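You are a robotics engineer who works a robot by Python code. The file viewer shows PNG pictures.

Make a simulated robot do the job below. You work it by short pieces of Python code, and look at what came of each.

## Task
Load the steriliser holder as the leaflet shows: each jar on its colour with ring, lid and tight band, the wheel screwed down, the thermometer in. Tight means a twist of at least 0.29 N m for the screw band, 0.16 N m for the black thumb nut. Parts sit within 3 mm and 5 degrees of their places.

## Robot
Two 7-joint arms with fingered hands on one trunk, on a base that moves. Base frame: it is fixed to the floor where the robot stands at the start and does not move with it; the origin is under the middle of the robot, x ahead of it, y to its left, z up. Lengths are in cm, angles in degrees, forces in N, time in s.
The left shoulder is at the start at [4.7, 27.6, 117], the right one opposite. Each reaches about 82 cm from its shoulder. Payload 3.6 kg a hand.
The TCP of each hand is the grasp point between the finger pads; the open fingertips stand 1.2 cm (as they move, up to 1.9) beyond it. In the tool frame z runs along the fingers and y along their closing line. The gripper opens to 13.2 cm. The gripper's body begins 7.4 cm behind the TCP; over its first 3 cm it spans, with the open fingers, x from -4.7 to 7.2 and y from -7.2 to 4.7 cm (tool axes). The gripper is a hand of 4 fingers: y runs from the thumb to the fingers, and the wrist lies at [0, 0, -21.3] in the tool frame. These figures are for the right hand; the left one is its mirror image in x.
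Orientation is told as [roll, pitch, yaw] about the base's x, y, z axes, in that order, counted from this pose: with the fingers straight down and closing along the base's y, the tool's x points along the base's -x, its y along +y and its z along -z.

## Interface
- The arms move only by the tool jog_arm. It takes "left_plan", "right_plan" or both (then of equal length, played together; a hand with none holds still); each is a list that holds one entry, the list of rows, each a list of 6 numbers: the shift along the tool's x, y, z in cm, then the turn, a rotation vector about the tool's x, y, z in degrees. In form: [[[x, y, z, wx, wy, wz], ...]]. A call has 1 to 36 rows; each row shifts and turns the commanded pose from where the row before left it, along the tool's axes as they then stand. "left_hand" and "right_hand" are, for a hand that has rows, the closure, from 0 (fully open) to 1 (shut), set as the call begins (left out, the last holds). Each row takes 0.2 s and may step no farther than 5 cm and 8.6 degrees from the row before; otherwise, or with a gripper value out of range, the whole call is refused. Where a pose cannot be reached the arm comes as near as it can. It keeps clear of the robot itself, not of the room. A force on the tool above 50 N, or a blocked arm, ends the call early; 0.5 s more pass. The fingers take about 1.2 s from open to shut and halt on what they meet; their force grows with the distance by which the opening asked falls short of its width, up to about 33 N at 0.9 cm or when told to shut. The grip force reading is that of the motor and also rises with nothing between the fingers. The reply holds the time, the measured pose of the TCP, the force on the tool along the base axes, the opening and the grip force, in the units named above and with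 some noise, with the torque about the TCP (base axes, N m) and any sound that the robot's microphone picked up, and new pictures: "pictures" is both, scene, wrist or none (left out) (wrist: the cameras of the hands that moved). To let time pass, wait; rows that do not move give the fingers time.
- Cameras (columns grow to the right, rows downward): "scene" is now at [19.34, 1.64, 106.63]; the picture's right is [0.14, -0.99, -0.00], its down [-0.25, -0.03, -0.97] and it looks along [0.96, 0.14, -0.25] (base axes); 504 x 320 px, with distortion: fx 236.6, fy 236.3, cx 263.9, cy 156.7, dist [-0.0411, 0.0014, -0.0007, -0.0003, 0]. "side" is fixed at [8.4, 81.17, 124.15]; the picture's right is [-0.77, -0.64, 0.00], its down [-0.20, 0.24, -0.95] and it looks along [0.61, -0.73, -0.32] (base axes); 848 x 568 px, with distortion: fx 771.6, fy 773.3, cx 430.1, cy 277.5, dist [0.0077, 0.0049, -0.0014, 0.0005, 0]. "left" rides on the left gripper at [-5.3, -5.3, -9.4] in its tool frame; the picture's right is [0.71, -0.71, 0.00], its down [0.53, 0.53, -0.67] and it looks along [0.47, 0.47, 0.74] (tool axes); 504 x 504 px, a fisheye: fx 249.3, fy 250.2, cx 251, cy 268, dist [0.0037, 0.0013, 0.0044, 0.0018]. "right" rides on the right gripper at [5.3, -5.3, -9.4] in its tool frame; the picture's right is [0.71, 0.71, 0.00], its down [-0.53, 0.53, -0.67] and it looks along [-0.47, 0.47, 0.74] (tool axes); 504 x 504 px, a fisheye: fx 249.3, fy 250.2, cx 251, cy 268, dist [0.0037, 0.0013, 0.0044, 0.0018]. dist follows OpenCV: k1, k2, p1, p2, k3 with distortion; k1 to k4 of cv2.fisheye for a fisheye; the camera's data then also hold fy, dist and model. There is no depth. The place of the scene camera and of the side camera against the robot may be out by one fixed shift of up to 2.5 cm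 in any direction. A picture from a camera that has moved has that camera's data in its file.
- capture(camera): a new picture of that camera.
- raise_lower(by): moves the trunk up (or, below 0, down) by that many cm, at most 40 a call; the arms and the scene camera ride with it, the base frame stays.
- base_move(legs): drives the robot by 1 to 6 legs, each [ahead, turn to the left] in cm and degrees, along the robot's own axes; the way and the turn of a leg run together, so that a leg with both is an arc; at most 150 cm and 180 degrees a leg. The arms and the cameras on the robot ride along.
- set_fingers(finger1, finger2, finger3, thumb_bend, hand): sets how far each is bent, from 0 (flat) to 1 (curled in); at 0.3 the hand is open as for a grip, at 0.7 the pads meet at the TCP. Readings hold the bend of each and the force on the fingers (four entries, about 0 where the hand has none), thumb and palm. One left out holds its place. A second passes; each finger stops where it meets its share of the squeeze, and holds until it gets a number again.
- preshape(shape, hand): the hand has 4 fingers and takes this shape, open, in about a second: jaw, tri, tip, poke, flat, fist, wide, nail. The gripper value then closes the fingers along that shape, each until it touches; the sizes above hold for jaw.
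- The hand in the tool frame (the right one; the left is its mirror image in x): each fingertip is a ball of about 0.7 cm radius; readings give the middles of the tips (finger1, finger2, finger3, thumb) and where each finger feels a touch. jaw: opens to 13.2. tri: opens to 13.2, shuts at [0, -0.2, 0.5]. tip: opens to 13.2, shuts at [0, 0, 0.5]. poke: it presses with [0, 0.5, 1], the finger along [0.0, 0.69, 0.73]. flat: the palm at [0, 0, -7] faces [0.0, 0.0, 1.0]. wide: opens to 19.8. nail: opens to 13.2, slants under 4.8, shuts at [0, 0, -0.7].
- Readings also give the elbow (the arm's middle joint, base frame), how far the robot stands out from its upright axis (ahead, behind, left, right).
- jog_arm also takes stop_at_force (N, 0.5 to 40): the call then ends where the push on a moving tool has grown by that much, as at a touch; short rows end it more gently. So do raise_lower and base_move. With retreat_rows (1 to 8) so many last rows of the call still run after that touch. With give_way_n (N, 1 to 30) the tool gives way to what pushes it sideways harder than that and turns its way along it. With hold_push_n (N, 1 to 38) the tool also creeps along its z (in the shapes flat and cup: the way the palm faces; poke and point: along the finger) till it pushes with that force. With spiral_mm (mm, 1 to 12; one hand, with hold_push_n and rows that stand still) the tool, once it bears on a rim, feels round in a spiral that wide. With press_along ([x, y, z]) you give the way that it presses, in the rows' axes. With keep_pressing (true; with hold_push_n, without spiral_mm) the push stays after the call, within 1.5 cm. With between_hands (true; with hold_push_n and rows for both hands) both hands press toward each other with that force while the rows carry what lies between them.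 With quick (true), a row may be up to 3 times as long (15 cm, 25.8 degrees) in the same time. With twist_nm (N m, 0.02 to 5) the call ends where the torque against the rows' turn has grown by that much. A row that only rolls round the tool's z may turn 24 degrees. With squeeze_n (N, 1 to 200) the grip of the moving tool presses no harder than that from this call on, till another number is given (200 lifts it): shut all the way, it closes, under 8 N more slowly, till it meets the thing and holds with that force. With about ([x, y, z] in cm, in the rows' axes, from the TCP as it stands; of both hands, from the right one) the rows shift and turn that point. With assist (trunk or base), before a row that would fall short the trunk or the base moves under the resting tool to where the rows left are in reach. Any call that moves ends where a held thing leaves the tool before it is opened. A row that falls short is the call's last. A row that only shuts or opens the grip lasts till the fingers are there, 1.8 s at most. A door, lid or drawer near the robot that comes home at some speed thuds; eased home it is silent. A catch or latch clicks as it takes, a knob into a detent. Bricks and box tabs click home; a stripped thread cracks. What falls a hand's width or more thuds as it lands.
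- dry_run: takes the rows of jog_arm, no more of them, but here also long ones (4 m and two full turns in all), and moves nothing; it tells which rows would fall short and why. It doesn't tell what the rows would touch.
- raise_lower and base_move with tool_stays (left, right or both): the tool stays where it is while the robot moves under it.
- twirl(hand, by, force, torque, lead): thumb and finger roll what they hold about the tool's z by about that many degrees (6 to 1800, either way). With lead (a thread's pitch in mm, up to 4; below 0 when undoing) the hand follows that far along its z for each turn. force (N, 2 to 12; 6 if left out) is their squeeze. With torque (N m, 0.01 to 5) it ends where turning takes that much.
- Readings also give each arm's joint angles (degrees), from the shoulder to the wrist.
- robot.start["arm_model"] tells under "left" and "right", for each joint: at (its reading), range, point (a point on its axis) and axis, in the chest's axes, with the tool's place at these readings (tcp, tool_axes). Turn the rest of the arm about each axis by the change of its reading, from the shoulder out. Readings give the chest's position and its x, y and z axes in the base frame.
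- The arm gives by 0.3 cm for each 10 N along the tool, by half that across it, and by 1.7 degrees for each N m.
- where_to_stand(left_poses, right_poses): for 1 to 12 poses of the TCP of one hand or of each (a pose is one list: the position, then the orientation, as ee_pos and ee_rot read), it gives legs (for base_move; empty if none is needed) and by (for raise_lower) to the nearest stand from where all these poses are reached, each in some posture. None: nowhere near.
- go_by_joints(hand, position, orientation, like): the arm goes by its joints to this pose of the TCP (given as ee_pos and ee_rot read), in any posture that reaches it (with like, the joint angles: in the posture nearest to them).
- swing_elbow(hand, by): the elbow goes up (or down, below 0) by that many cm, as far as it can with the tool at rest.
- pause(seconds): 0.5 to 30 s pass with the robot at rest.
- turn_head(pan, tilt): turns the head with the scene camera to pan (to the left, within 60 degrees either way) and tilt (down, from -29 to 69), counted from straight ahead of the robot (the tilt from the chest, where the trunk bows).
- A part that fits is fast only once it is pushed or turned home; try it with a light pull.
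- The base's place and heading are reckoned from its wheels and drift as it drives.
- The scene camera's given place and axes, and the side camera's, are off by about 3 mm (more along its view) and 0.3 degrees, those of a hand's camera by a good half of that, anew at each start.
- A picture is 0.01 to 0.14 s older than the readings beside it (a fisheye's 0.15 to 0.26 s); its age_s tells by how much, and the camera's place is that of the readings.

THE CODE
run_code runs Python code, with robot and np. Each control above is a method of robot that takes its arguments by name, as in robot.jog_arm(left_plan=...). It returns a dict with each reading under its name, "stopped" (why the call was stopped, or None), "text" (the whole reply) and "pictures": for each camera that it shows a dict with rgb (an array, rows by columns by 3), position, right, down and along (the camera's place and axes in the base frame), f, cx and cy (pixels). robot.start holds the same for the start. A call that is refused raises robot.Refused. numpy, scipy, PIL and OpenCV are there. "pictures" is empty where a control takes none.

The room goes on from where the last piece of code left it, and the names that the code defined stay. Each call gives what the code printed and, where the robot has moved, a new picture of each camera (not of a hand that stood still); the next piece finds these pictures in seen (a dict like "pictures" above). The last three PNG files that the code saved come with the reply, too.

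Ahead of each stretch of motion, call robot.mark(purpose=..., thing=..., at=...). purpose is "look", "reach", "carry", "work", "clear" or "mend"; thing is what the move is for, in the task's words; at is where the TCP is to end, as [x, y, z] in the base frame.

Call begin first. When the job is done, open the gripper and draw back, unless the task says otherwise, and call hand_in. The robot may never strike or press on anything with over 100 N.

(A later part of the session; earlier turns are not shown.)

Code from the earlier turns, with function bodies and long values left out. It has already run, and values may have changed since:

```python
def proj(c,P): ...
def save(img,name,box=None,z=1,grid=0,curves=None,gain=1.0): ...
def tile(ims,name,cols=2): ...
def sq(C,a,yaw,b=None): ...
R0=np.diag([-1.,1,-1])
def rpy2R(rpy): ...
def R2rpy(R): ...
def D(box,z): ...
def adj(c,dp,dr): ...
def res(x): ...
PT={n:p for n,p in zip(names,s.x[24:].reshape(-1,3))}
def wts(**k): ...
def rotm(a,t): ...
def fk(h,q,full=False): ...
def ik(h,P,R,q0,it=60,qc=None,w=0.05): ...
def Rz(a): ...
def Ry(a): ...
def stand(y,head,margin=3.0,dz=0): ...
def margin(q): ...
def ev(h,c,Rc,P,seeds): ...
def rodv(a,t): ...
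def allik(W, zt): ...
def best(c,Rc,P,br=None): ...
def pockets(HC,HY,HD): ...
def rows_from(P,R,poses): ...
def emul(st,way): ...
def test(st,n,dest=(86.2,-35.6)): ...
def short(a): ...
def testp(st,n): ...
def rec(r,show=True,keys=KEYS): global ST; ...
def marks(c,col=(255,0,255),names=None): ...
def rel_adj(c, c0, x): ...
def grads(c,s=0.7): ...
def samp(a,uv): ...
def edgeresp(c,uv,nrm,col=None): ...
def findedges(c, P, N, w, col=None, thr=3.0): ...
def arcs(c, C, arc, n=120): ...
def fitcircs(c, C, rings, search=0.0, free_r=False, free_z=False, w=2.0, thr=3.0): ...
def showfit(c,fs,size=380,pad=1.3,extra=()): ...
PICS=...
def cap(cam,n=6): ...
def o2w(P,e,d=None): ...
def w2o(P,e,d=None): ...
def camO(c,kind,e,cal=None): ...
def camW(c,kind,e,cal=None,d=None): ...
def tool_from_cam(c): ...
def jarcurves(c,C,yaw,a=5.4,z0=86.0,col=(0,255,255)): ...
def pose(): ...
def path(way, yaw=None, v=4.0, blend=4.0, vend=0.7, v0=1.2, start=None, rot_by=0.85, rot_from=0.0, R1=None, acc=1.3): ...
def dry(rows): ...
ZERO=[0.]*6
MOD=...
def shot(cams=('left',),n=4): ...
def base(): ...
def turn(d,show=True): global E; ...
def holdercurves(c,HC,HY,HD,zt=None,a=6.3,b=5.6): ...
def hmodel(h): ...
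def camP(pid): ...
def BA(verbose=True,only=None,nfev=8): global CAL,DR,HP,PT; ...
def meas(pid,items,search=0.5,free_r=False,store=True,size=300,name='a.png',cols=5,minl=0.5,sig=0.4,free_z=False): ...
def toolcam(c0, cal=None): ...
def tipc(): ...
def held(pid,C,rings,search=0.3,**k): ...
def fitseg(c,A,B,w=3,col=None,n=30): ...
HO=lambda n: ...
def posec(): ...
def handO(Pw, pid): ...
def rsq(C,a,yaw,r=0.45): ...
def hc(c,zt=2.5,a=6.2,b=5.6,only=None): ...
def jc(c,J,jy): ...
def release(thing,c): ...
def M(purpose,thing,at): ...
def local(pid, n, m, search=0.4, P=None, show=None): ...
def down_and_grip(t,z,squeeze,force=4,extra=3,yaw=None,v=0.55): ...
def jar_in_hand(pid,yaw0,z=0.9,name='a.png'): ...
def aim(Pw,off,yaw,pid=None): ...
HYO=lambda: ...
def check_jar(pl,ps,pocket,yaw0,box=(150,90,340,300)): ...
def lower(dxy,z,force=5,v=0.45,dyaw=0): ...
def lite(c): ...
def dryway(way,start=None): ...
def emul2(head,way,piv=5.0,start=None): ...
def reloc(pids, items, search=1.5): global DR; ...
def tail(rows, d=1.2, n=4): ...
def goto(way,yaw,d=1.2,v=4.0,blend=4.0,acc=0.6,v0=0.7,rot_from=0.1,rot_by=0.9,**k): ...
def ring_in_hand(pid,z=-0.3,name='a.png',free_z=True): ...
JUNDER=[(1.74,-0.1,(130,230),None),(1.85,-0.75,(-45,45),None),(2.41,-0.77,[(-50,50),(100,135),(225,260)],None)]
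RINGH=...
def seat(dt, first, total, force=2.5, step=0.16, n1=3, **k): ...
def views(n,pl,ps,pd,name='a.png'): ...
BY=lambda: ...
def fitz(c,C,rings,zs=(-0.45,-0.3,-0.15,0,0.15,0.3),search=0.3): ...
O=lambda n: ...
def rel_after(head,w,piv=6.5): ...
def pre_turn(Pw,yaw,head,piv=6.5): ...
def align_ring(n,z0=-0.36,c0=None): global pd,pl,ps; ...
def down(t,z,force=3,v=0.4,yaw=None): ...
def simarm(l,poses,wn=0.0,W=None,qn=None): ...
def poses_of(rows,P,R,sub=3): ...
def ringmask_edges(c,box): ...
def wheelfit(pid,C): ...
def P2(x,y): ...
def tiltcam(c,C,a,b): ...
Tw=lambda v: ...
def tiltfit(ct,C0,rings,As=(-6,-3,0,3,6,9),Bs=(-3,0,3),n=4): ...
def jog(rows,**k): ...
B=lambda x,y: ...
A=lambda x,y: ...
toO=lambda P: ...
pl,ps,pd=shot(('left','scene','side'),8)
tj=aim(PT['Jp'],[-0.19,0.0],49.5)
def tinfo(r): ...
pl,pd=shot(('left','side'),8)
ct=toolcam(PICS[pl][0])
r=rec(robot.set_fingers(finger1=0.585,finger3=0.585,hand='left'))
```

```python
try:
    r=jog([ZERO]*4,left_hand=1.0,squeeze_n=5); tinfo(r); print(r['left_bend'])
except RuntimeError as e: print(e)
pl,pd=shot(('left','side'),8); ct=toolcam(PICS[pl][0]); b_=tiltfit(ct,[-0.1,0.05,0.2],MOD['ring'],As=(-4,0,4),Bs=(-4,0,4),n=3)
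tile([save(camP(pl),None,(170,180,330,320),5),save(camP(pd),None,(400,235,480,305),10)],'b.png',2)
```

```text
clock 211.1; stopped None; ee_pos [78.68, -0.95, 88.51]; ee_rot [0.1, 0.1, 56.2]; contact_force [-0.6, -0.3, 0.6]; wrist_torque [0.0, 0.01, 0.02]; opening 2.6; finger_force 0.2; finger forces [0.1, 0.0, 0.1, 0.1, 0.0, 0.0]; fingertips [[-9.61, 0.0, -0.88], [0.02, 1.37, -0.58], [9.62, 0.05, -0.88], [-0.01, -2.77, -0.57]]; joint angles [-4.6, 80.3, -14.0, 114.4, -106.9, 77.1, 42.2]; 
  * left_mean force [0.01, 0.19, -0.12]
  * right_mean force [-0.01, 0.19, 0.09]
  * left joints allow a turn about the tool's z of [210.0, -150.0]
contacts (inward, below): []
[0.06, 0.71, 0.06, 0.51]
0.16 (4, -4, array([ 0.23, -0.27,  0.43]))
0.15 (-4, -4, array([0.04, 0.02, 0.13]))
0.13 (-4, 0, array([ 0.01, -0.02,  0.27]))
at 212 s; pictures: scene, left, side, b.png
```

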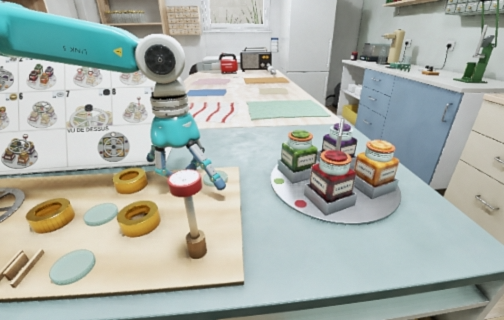

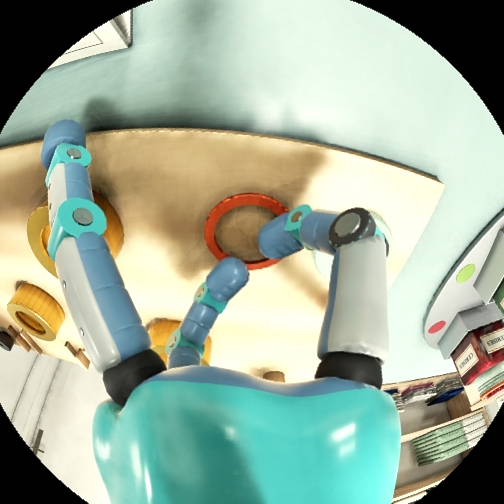

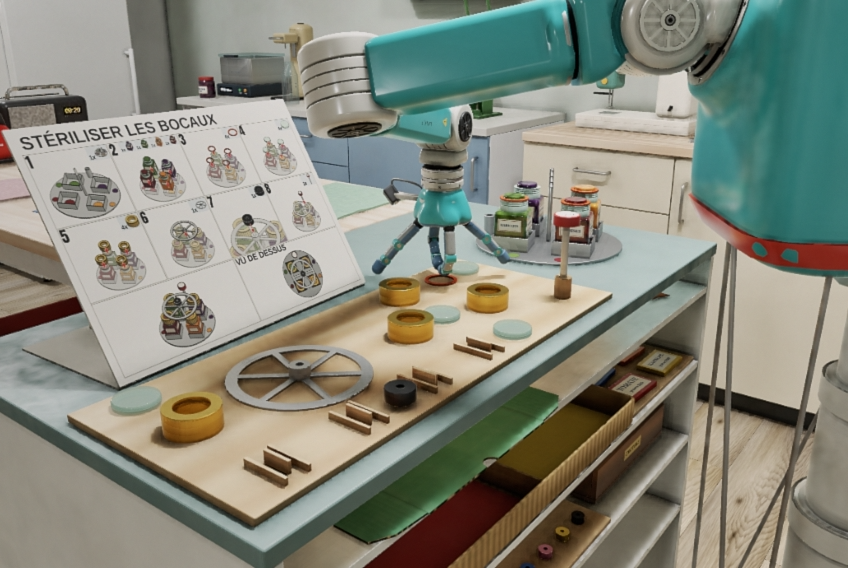

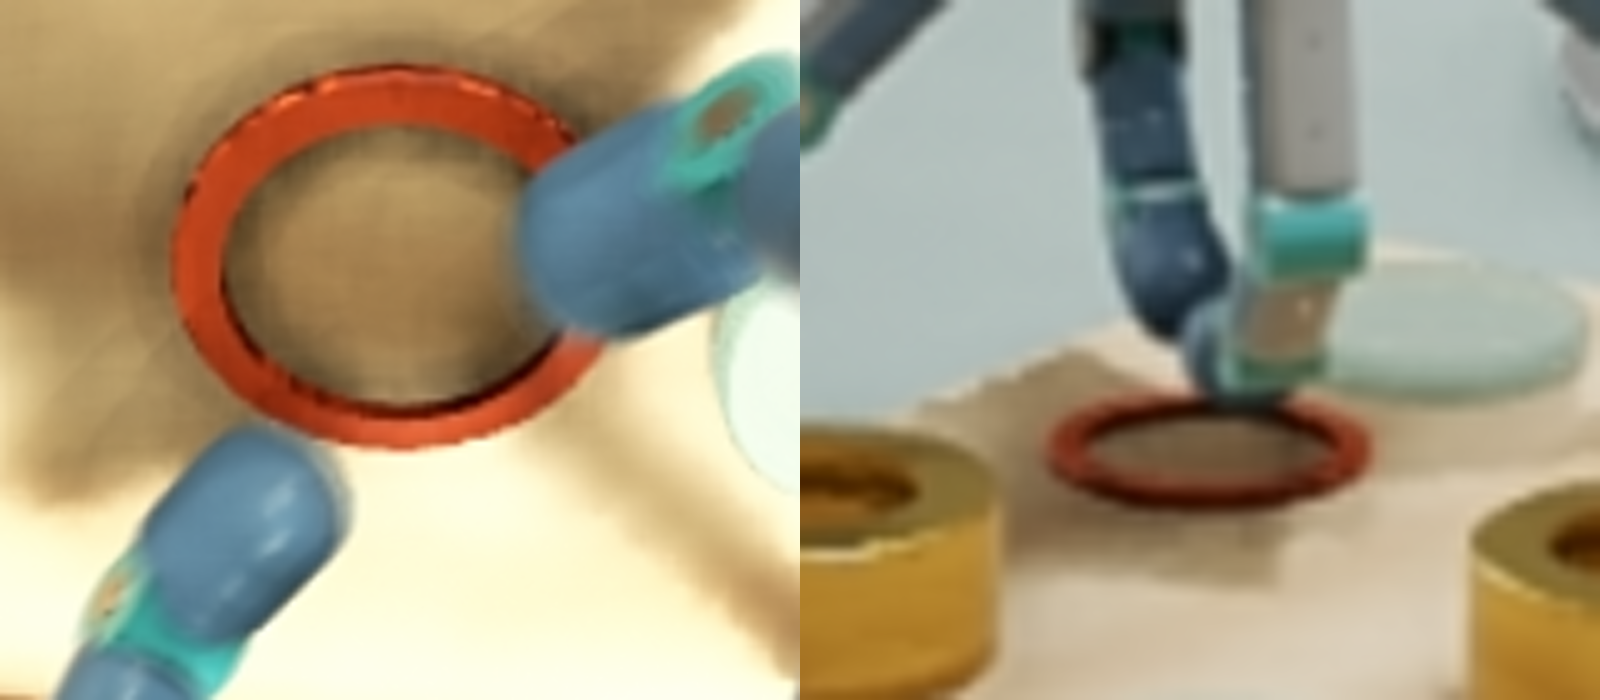

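```python
f=fitz(ct,[0.0,-0.2,-1.3],MOD['ring'],search=0.5); print(f['C'],f['inl'])
dx,dy=f['C'][0]+0.12,f['C'][1]-0.05
r=jog([[-dx/3,dy/3,0.05,0,0,0]]*3+[ZERO],left_hand=0.59,squeeze_n=200)
pl=shot(('left',),8); ct=toolcam(PICS[pl][0]); f=fitz(ct,[-0.12,0.05,-1.15],MOD['ring'],search=0.4); print(f['C'],f['inl'],tipc())
```

```text
[-0.07 -0.24 -1.39] 0.8564814814814815
clock 212.8; stopped None; ee_pos [79.01, -1.18, 88.4]; ee_rot [0.1, 0.1, 56.2]; contact_force [-0.3, -0.1, -0.3]; wrist_torque [0.02, -0.01, 0.0]; opening 5.36; finger_force 0.0; finger forces [0.0, 0.0, 0.0, 0.0, 0.1, 0.0]; fingertips [[-9.61, 0.0, -0.88], [0.03, 3.28, -0.24], [9.58, 0.01, -1.0], [0.06, -3.36, -0.49]]; joint angles [-3.9, 79.9, -14.4, 113.6, -107.0, 77.3, 41.7]; 
  * left joints allow a turn about the tool's z of [210.0, -150.0]
[-0.16  0.06 -1.23] 0.9490740740740741 [ 0.01 -0.04]
at 213 s; pictures: scene, left, side
```

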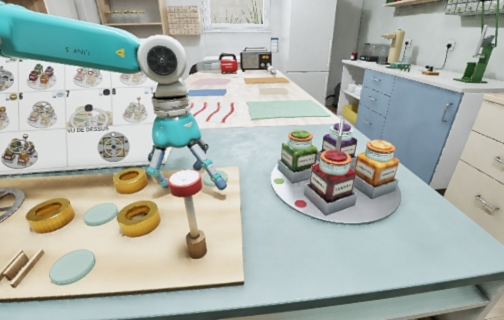

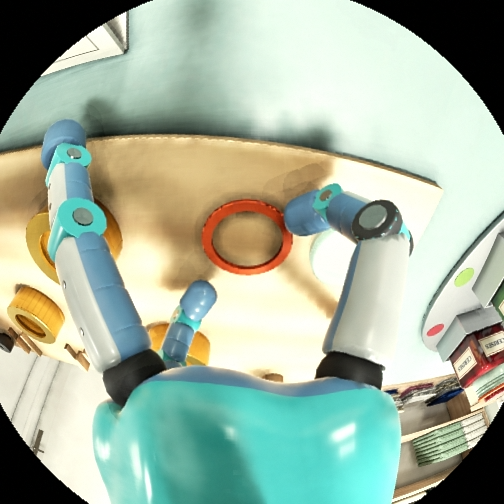

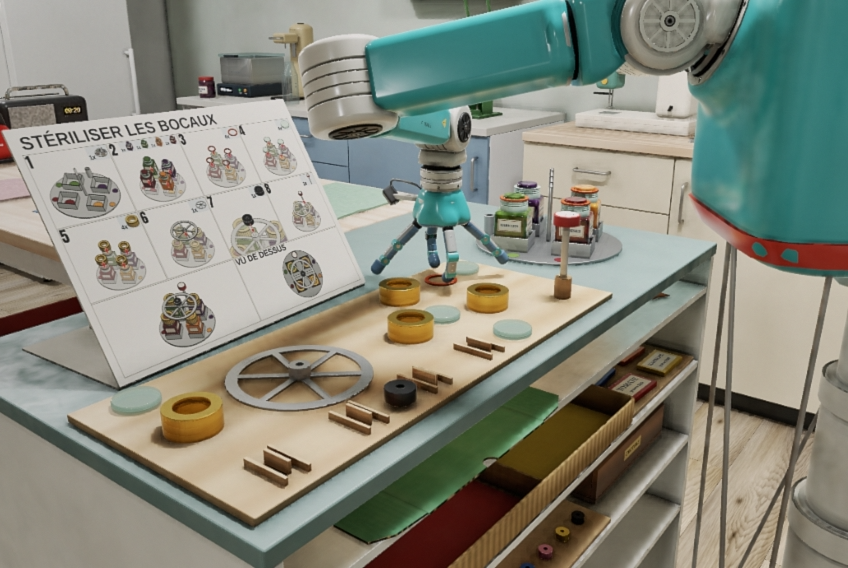

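```python
r=jog([[0,0,0.35,0,0,0],[0,0,0.3,0,0,0],[0,0,0.2,0,0,0]]+[[0,0,0.12,0,0,0]]*5,stop_at_force=1.2,show=False); print(posec()[0],r['stopped']); tinfo(r)
r=jog([ZERO]*4,left_hand=0.64,hold_push_n=3.5,show=False); print(posec()[0],r['left_opening']); tinfo(r)
r=jog([ZERO]*3,left_hand=1.0,squeeze_n=4.5,hold_push_n=3); print(posec()[0]); tinfo(r)
if r['left_opening']>3.6:
    M('carry','ring',[tj[0],tj[1],95.2])
    r=jog([[0,0,-0.4,0,0,0],[0,0,-0.8,0,0,0],[0,0,-0.6,0,0,0]]); print(posec()[0]); tinfo(r)
pa=shot(('left',),8); ct=toolcam(PICS[pa][0]); b_=tiltfit(ct,[-0.1,0.05,0.2],MOD['ring'],As=(-3,0,3),n=2)
save(camP(pa),'b.png',(170,180,330,320),5)
```

```text
[78.98 -1.07 87.25] stopped in row 8 (left hand): the force on the tool changed by as much as was asked; the commanded pose now lies on the row's line, as far along as the tool got
contacts (inward, below): [None, (0.23, 0.84), None, (0.34, 0.67)]
[79.02 -1.08 86.8 ] 4.89
contacts (inward, below): [None, (0.27, 0.63), None, (0.49, 0.83)]
clock 217.4; stopped None; ee_pos [79.02, -1.01, 86.88]; ee_rot [0.0, 0.0, 56.2]; contact_force [-0.3, 1.0, 2.3]; wrist_torque [0.02, -0.02, -0.04]; opening 4.58; finger_force 4.7; finger forces [0.8, 3.1, 0.9, 0.1, 1.9, 0.0]; fingertips [[-9.09, -0.01, -0.52], [0.05, 2.66, -0.79], [9.11, 0.1, -0.51], [0.04, -2.91, -0.68]]; joint angles [-3.4, 78.1, -16.2, 112.3, -109.0, 76.5, 41.3]; 
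  * left_mean force [-0.43, 0.82, 3.64]
  * left_touch [[-8.93, 0.15, -0.01], [0.0, 2.26, -0.33], [9.08, 0.01, 0.05], [-0.01, -2.46, -0.28]]
  * right_mean force [-0.11, 0.06, -0.24]
  * left joints allow a turn about the tool's z of [210.0, -150.0]
[78.95 -1.04 86.83]
contacts (inward, below): [(0.16, 0.51), (0.4, 0.46), (0.03, 0.56), (0.45, 0.4)]
clock 218.6; stopped None; ee_pos [79.01, -1.1, 88.63]; ee_rot [0.2, 0.2, 56.3]; contact_force [-1.1, 0.1, -0.4]; wrist_torque [0.01, -0.01, 0.01]; opening 4.02; finger_force 4.2; finger forces [0.0, 3.8, 0.0, 0.0, 3.8, 0.0]; fingertips [[-8.19, 0.02, 0.17], [-0.02, 2.73, -0.71], [8.31, 0.02, -0.09], [-0.02, -2.79, -0.7]]; joint angles [-4.2, 80.2, -14.2, 113.7, -106.7, 77.1, 41.7]; 
  * left_touch [None, [-0.02, 2.3, -0.09], None, [0.01, -2.38, -0.09]]
  * left joints allow a turn about the tool's z of [210.0, -150.0]
[79.05 -0.72 88.46]
contacts (inward, below): [None, (0.43, 0.62), None, (0.41, 0.61)]
0.72 (0, 0, array([-0.16,  0.11,  0.08]))
0.63 (-3, 0, array([-0.05,  0.06,  0.25]))
at 219 s; pictures: scene, left, side, b.png
```

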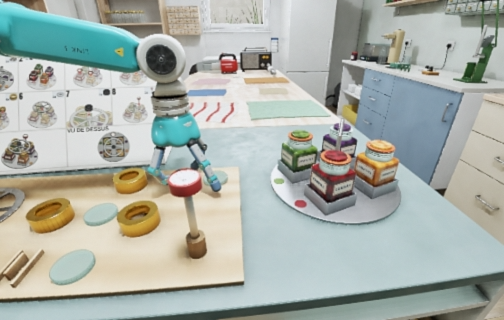

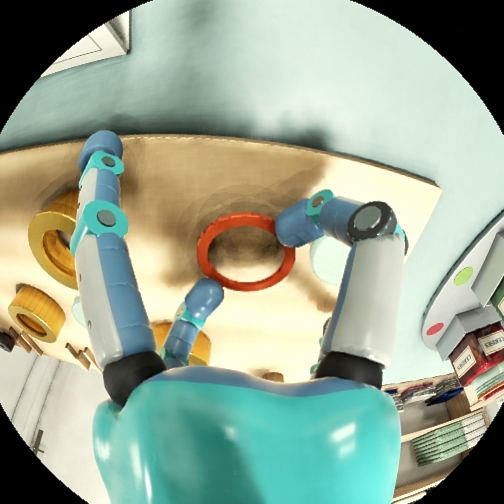

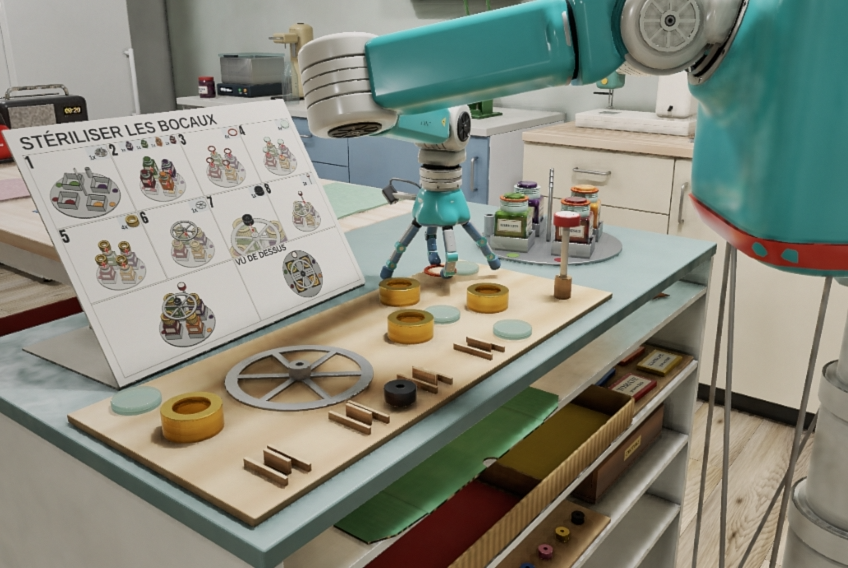

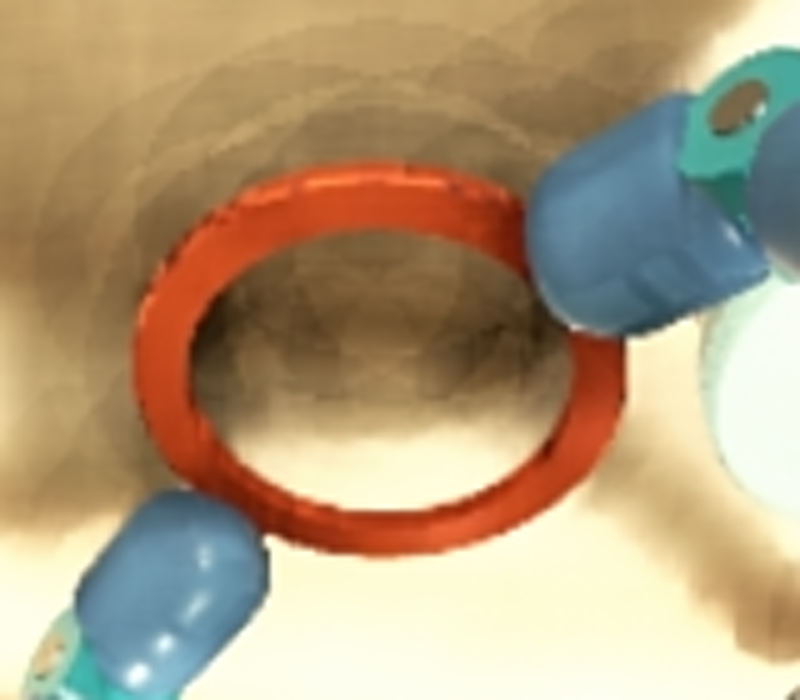

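```python
p,R=posec()
r=goto([[p[0],p[1],91.5],[82.5,-12.5,101.6]],52,d=0,v=2.0,blend=2.5,acc=0.3,v0=0.4); tinfo(r)
pl=shot(('left',),8); ct=toolcam(PICS[pl][0]); b_=tiltfit(ct,[-0.15,0.1,0.15],MOD['ring'],As=(-3,0,3),n=2)
tile([save(camP(pa),None,(170,180,330,320),4.5),save(camP(pl),None,(170,180,330,320),4.5)],'b.png',2)
```

```text
clock 221.8; stopped None; ee_pos [82.47, -12.91, 101.76]; ee_rot [-0.2, -0.1, 52.2]; contact_force [-0.1, 0.2, -0.5]; wrist_torque [0.0, -0.01, -0.01]; opening 4.02; finger_force 4.8; finger forces [0.0, 3.9, 0.0, 0.0, 3.9, 0.0]; fingertips [[-8.19, 0.02, 0.17], [-0.02, 2.73, -0.71], [8.14, 0.0, 0.12], [-0.02, -2.79, -0.7]]; joint angles [34.0, 74.4, -24.0, 104.5, -98.5, 100.6, 43.1]; 
  * left_touch [None, [-0.03, 2.28, -0.02], None, [0.04, -2.41, -0.03]]
  * left joints allow a turn about the tool's z of [210.0, -130.0]
rows 14 cam tcp [ 82.42 -12.71 101.74] [-0.08 -0.15 51.96]
contacts (inward, below): [None, (0.45, 0.69), None, (0.38, 0.67)]
0.82 (0, 0, array([-0.13,  0.09,  0.11]))
0.72 (-3, 0, array([-0.05,  0.02,  0.25]))
at 222 s; pictures: scene, left, side, b.png
```

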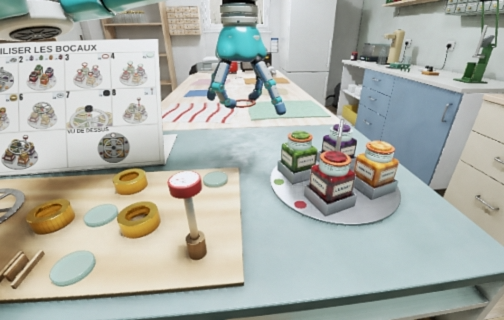

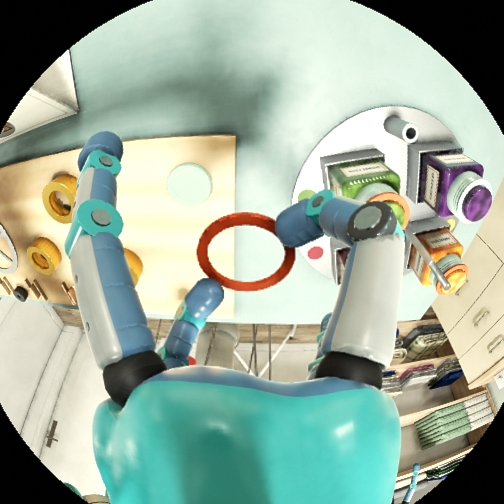

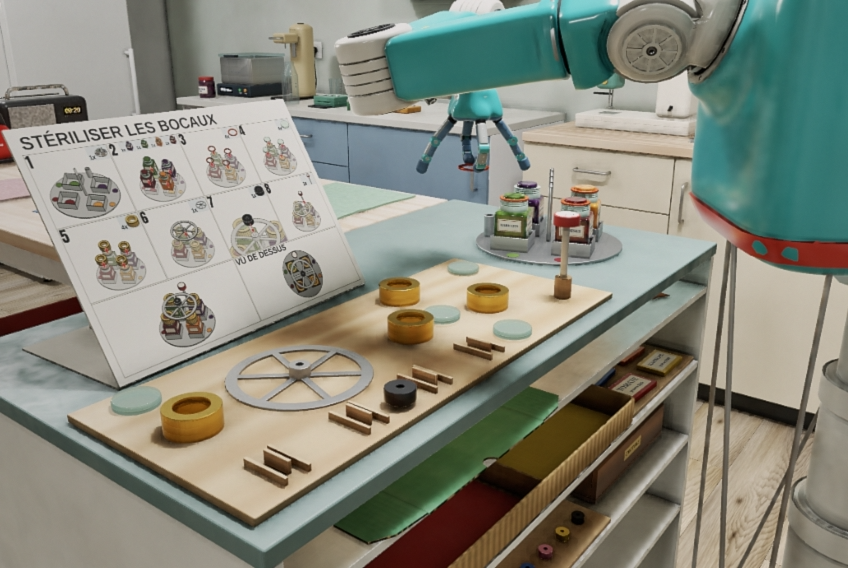

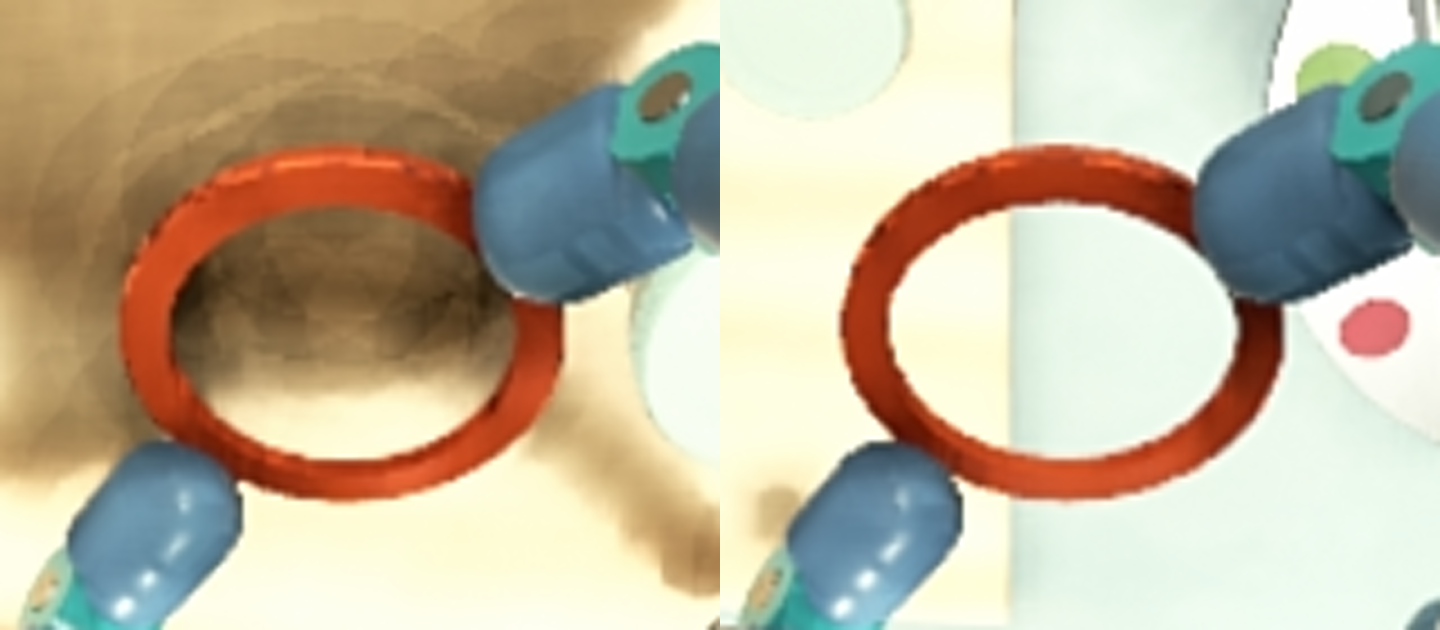

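```python
yw=49.5; tj=aim(PT['Jp'],[-0.14,0.1],yw)
r=goto([[85.6,-27,102.0],[tj[0],tj[1],101.0],[tj[0],tj[1],96.9]],yw,d=1.0,v=2.0,blend=2.5,acc=0.3,v0=0.4); tinfo(r)
f,g=align2('Jp',[-0.14,0.1,0.12],MOD['ring'])
```

```text
clock 226.3; stopped None; ee_pos [86.46, -33.94, 96.87]; ee_rot [-0.3, 0.0, 49.3]; contact_force [-0.3, 0.4, 0.5]; wrist_torque [-0.05, 0.0, 0.01]; opening 3.97; finger_force 4.6; finger forces [0.0, 4.2, 0.0, 0.0, 4.1, 0.1]; fingertips [[-8.19, 0.02, 0.17], [-0.05, 2.61, -0.72], [8.14, 0.0, 0.12], [-0.01, -2.94, -0.63]]; joint angles [66.0, 40.0, -46.4, 50.9, -112.3, 93.6, 27.6]; 
  * left_touch [None, [0.07, 2.27, -0.07], None, [0.07, -2.49, -0.04]]
  * left joints allow a turn about the tool's z of [200.0, -150.0]
rows 21 cam tcp [ 86.5  -33.89  97.03] [-0.13  0.14 49.31]
contacts (inward, below): [None, (0.34, 0.65), None, (0.45, 0.59)]
Traceback (most recent call last):
  File "code125", line 3, in <module>
    f,g=align2('Jp',[-0.14,0.1,0.12],MOD['ring'])
        ^^^^^^
NameError: name 'align2' is not defined
at 226 s; pictures: scene, left, side
```

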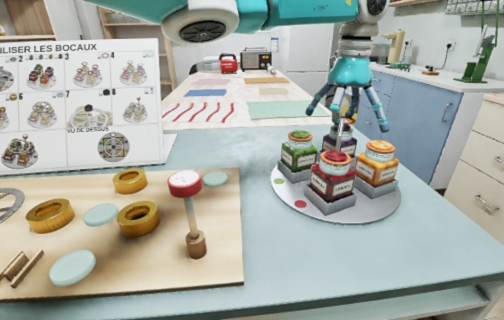

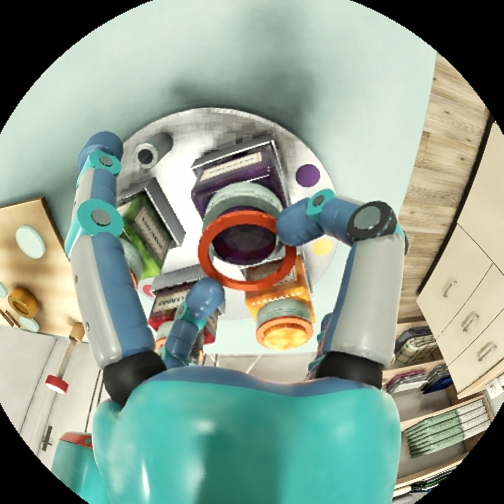

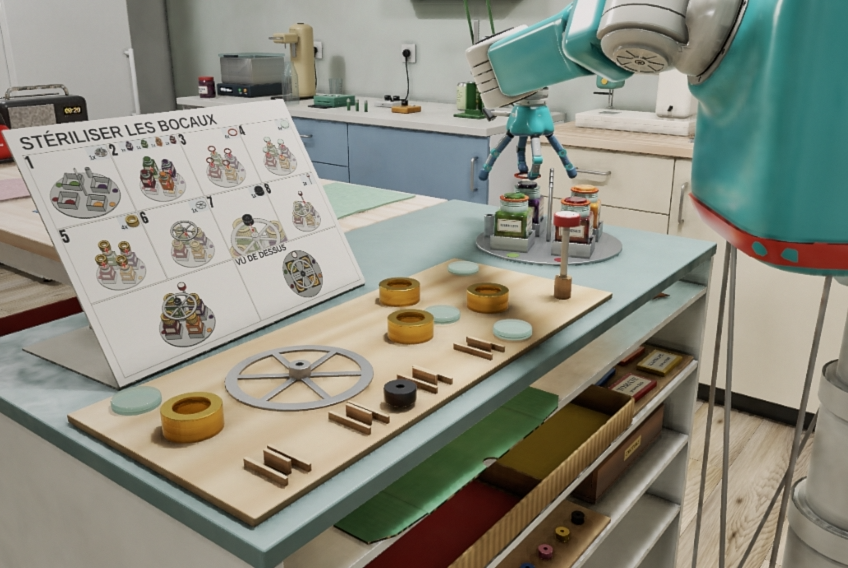

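```python
def align2(n,c0,model,jm=None):
    global pl,ps,pd,ct
    pl,ps,pd=shot(('left','scene','side'),8)
    ct=toolcam(PICS[pl][0]); f=fitcircs(ct,c0,model,search=0.25,free_z=True); print('held',f['C'],'inl %.2f rms %.2f'%(f['inl'],f['rms']))
    p,R=tool_from_cam(PICS[pl][0]); Jt=R0@R.T@(handO(PT[n],pl)-p); print('jar by model',Jt)
    g=fitz(ct,Jt,jm or JUNDER); print('jar',g['C'],'inl %.2f rms %.2f'%(g['inl'],g['rms']),'-> move',g['C']-f['C'])
    u=proj(camP(pd),PT[n]); v=proj(camP(ps),PT[n])
    tile([showfit(ct,[f,g],600,1.15),save(camP(pd),None,(u[0]-25,u[1]-28,u[0]+25,u[1]+22),12),save(camP(ps),None,(v[0]-30,v[1]-34,v[0]+30,v[1]+26),10)],'b.png',3)
    return f,g
f,g=align2('Jp',[-0.14,0.05,0.12],MOD['ring'])
for z in [-0.8,-0.95,-1.1,-1.25]:
    h=fitcircs(ct,[g['C'][0],g['C'][1],z],JUNDER,search=0.3); print(h['C'],h['inl'],h['rms'])
save(camP(pl),'c.png',(185,160,315,300),7)
```

```text
held [-0.1   0.01  0.11] inl 0.85 rms 0.33
jar by model [ 0.02  0.31 -1.1 ]
jar [-0.06  0.2  -1.29] inl 0.85 rms 0.20 -> move [ 0.05  0.19 -1.41]
[ 0.1   0.02 -0.8 ] 0.7131147540983607 0.351163576380387
[ 0.04  0.07 -0.95] 0.6557377049180327 0.3203509362187981
[ 0.02  0.14 -1.1 ] 0.6885245901639344 0.3520091605971417
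[-0.04  0.19 -1.25] 0.8524590163934426 0.22670323734325284
at 226 s; pictures: b.png, c.png
```

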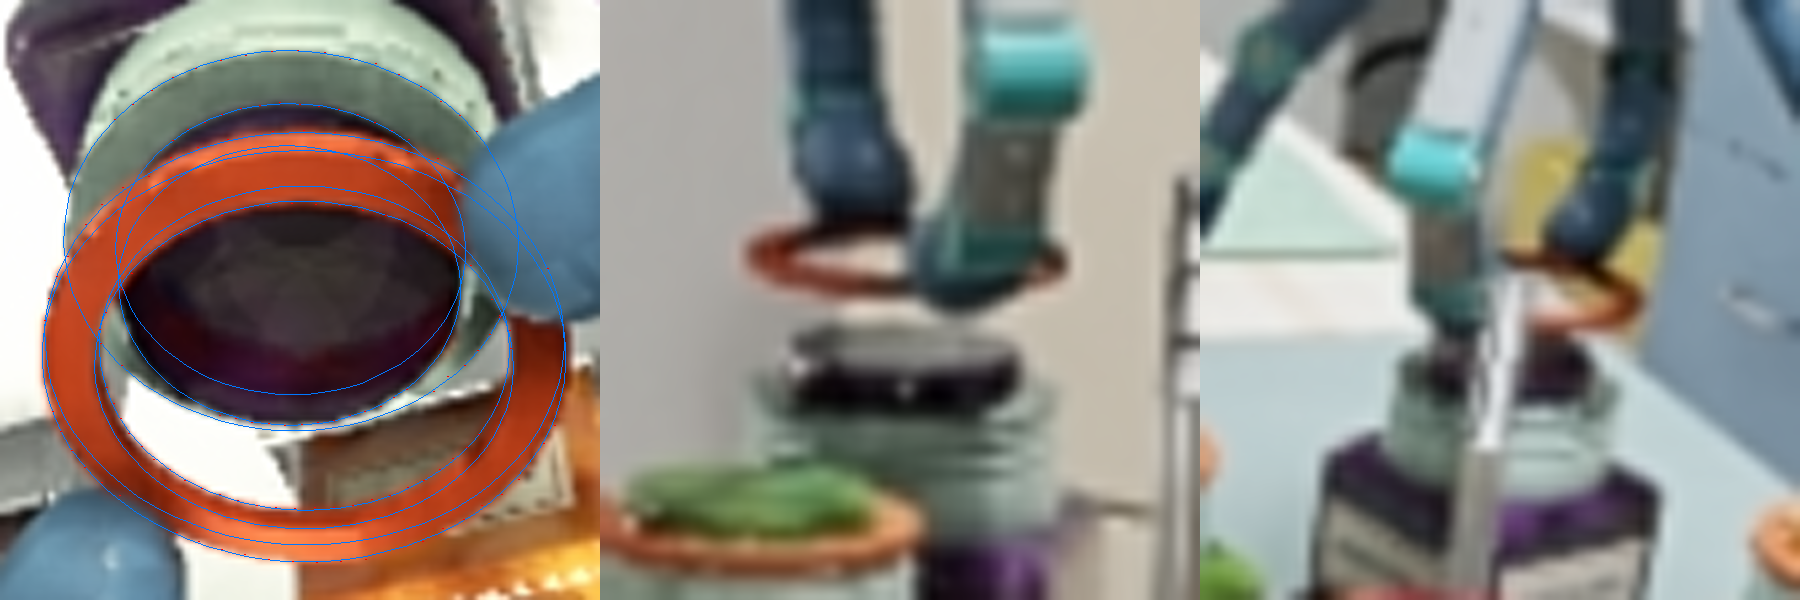

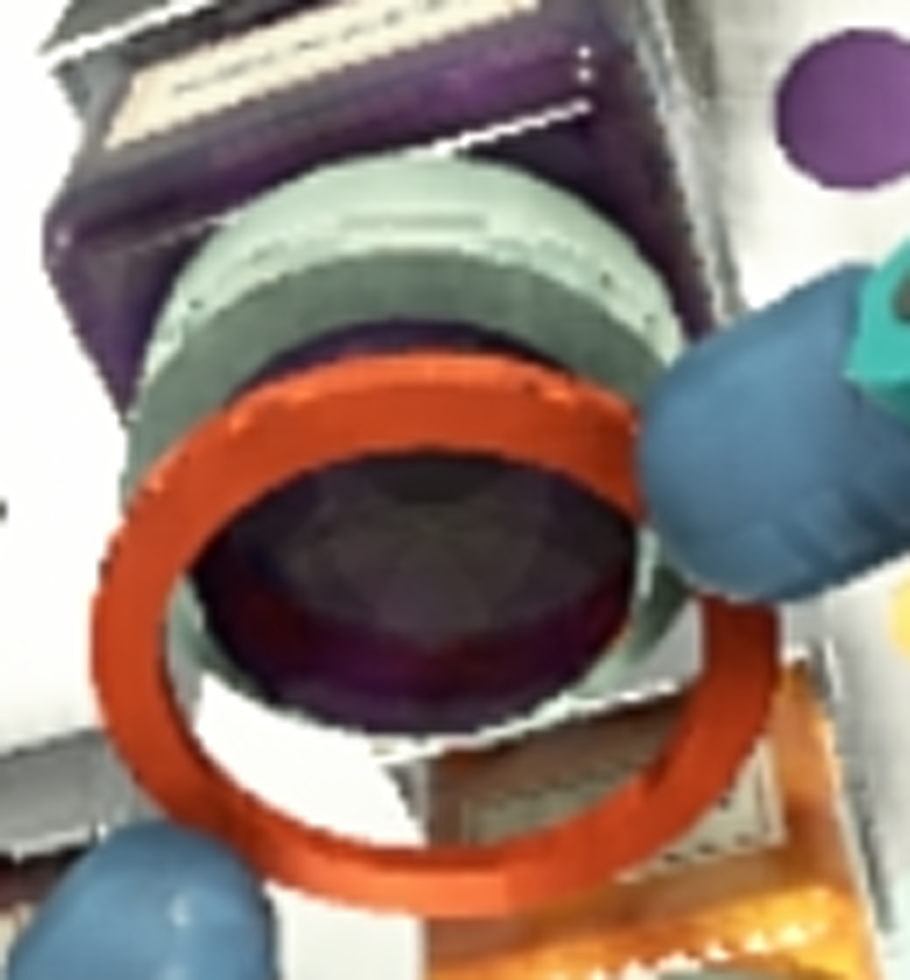

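```python
r=seat([0.05,0.19],0.55,0.85,force=2.0,step=0.16); tinfo(r)
f,g=align2('Jp',[-0.1,0.01,0.11],MOD['ring'],[(1.74,-0.1,(130,230),None),(2.41,-0.77,[(-50,50),(100,135),(225,260)],None)])
save(camP(pl),'c.png',(185,160,315,300),7)
```

```text
clock 227.7; stopped None; ee_pos [86.31, -33.81, 96.01]; ee_rot [-0.3, 0.0, 49.3]; contact_force [0.0, -0.2, -0.2]; wrist_torque [-0.01, 0.0, 0.01]; opening 3.97; finger_force 4.6; finger forces [0.0, 4.1, 0.0, 0.1, 4.1, 0.1]; fingertips [[-8.19, 0.02, 0.17], [-0.05, 2.61, -0.72], [8.14, 0.0, 0.12], [-0.01, -2.94, -0.63]]; joint angles [65.0, 40.1, -46.6, 51.7, -112.4, 92.9, 28.0]; 
  * left_touch [None, [0.04, 2.33, -0.11], None, [-0.05, -2.54, 0.02]]
  * left joints allow a turn about the tool's z of [200.0, -150.0]
cam tcp [ 86.27 -33.64  96.05] [-0.16  0.01 49.23] moved (tool level) [ 0.05  0.34 -0.98]
contacts (inward, below): [None, (0.28, 0.61), None, (0.4, 0.65)]
held [-0.1   0.    0.13] inl 0.81 rms 0.33
jar by model [-0.03 -0.03 -0.12]
jar [-0.11 -0.04 -0.4 ] inl 0.72 rms 0.27 -> move [-0.   -0.05 -0.53]
at 228 s; pictures: scene, left, side, b.png, c.png
```

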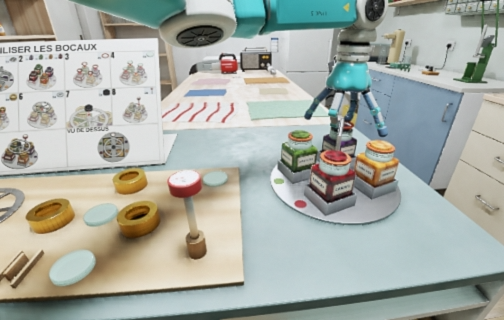

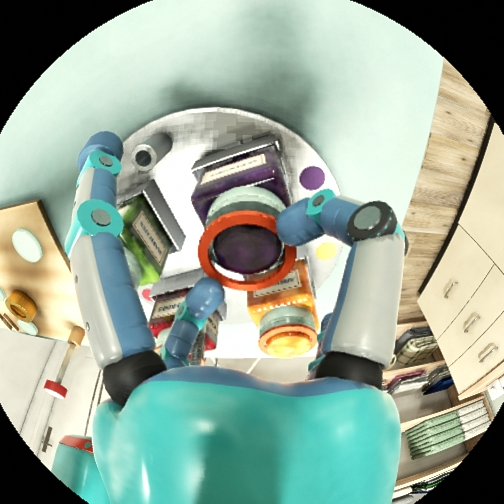

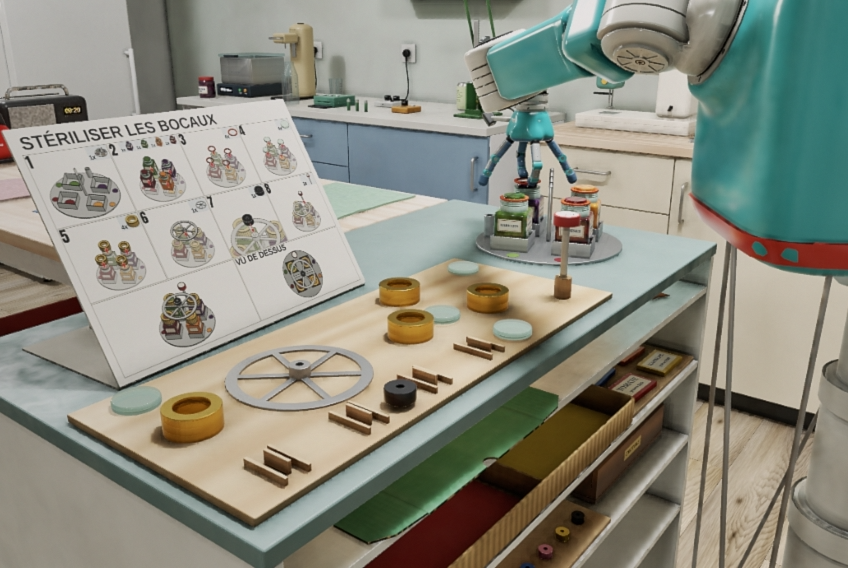

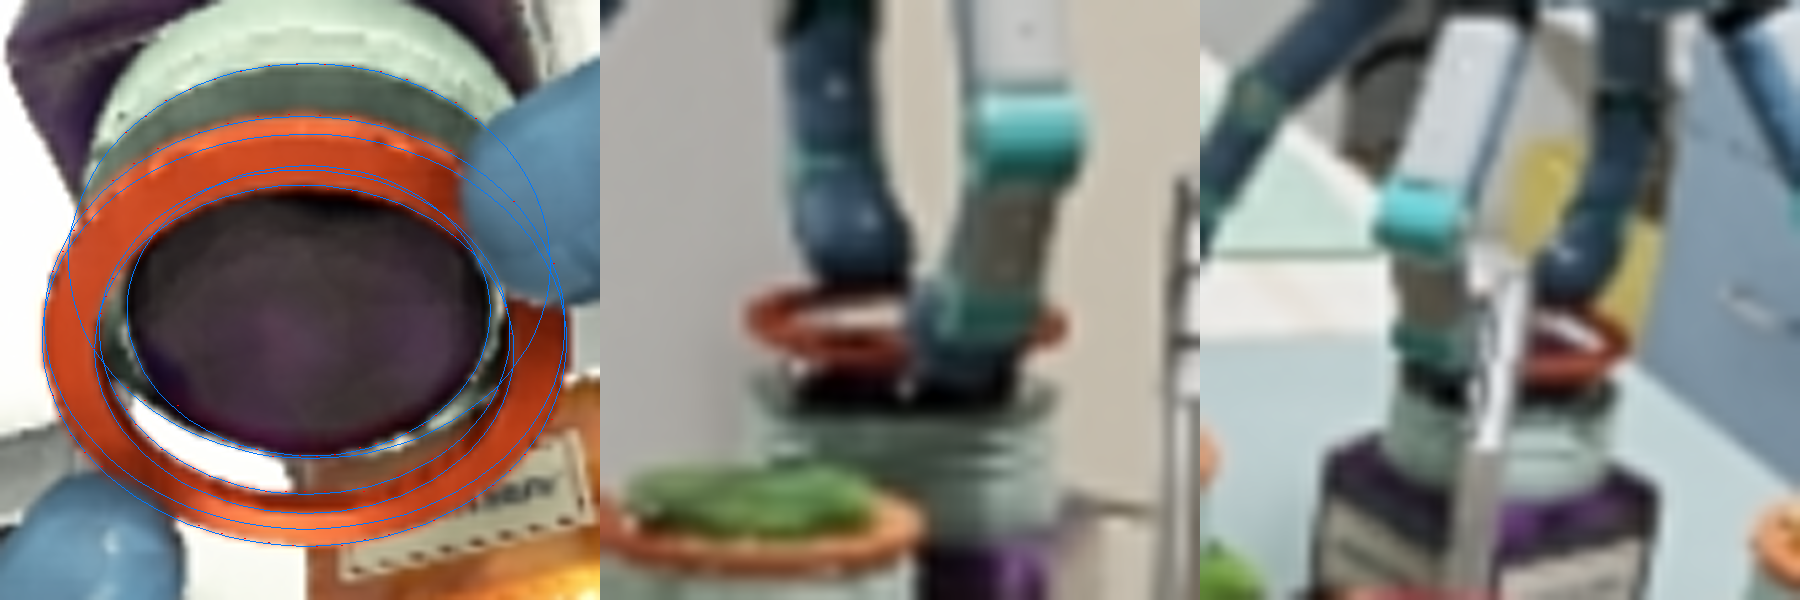

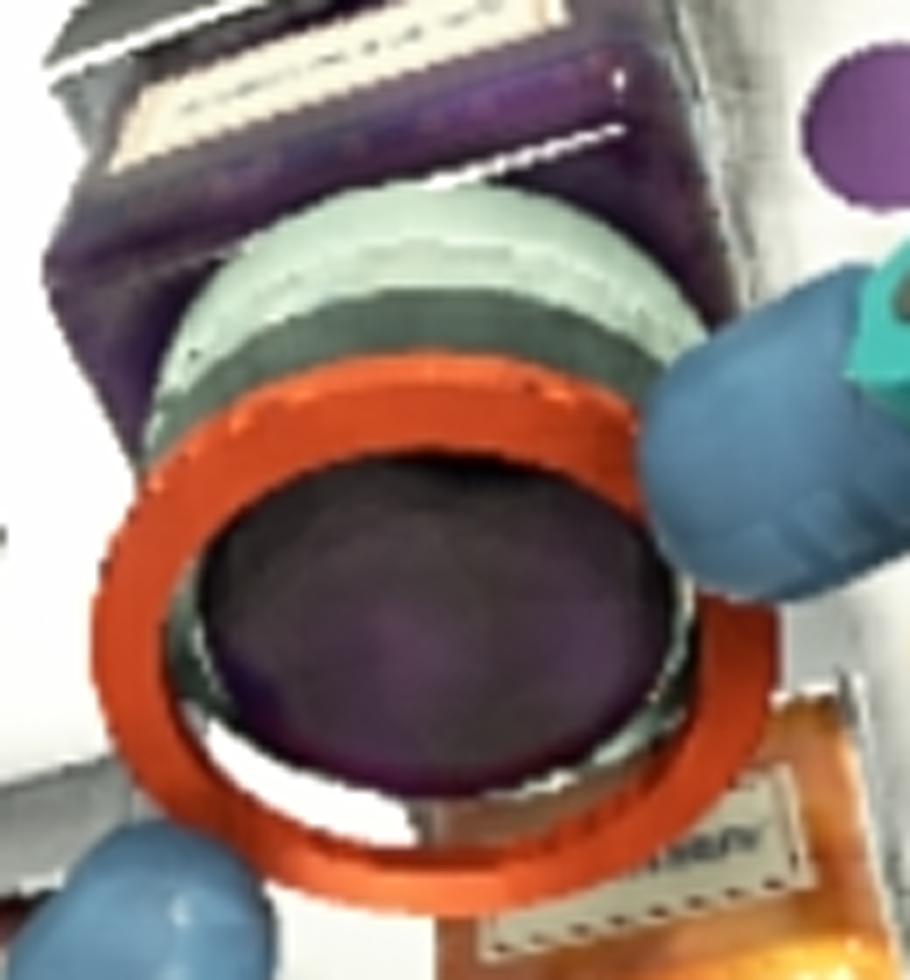

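```python
r=seat([0.0,-0.04],0.3,1.05,force=2.0,step=0.15); tinfo(r)
pl,ps,pd=shot(('left','scene','side'),8); views('Jp',pl,ps,pd,'b.png')
```

```text
clock 230.0; stopped stopped in row 8 (left hand): the force on the tool changed by as much as was asked; the commanded pose now lies on the row's line, as far along as the tool got; ee_pos [86.23, -33.71, 95.25]; ee_rot [-0.4, 0.0, 49.3]; contact_force [0.6, -0.5, 3.0]; wrist_torque [-0.03, -0.01, -0.02]; opening 4.02; finger_force 4.7; finger forces [0.0, 4.9, 0.0, 0.0, 5.2, 0.0]; fingertips [[-8.19, 0.02, 0.17], [-0.05, 2.61, -0.72], [8.14, 0.0, 0.12], [-0.01, -2.94, -0.63]]; joint angles [64.5, 39.5, -46.9, 50.8, -112.7, 91.8, 27.6]; 
  * left_touch [None, [0.01, 2.2, -0.16], None, [0.04, -2.47, -0.15]]
  * left joints allow a turn about the tool's z of [200.0, -150.0]
  * stopped in row 8 (left hand) the force on the tool changed by as much as was asked; the commanded pose now lies on the row's line, as far along as the tool got
cam tcp [ 86.35 -33.59  95.24] [-0.23  0.07 49.21] moved (tool level) [ 0.08 -0.02 -0.81]
contacts (inward, below): [None, (0.41, 0.56), None, (0.47, 0.48)]
at 230 s; pictures: scene, left, side, b.png
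```

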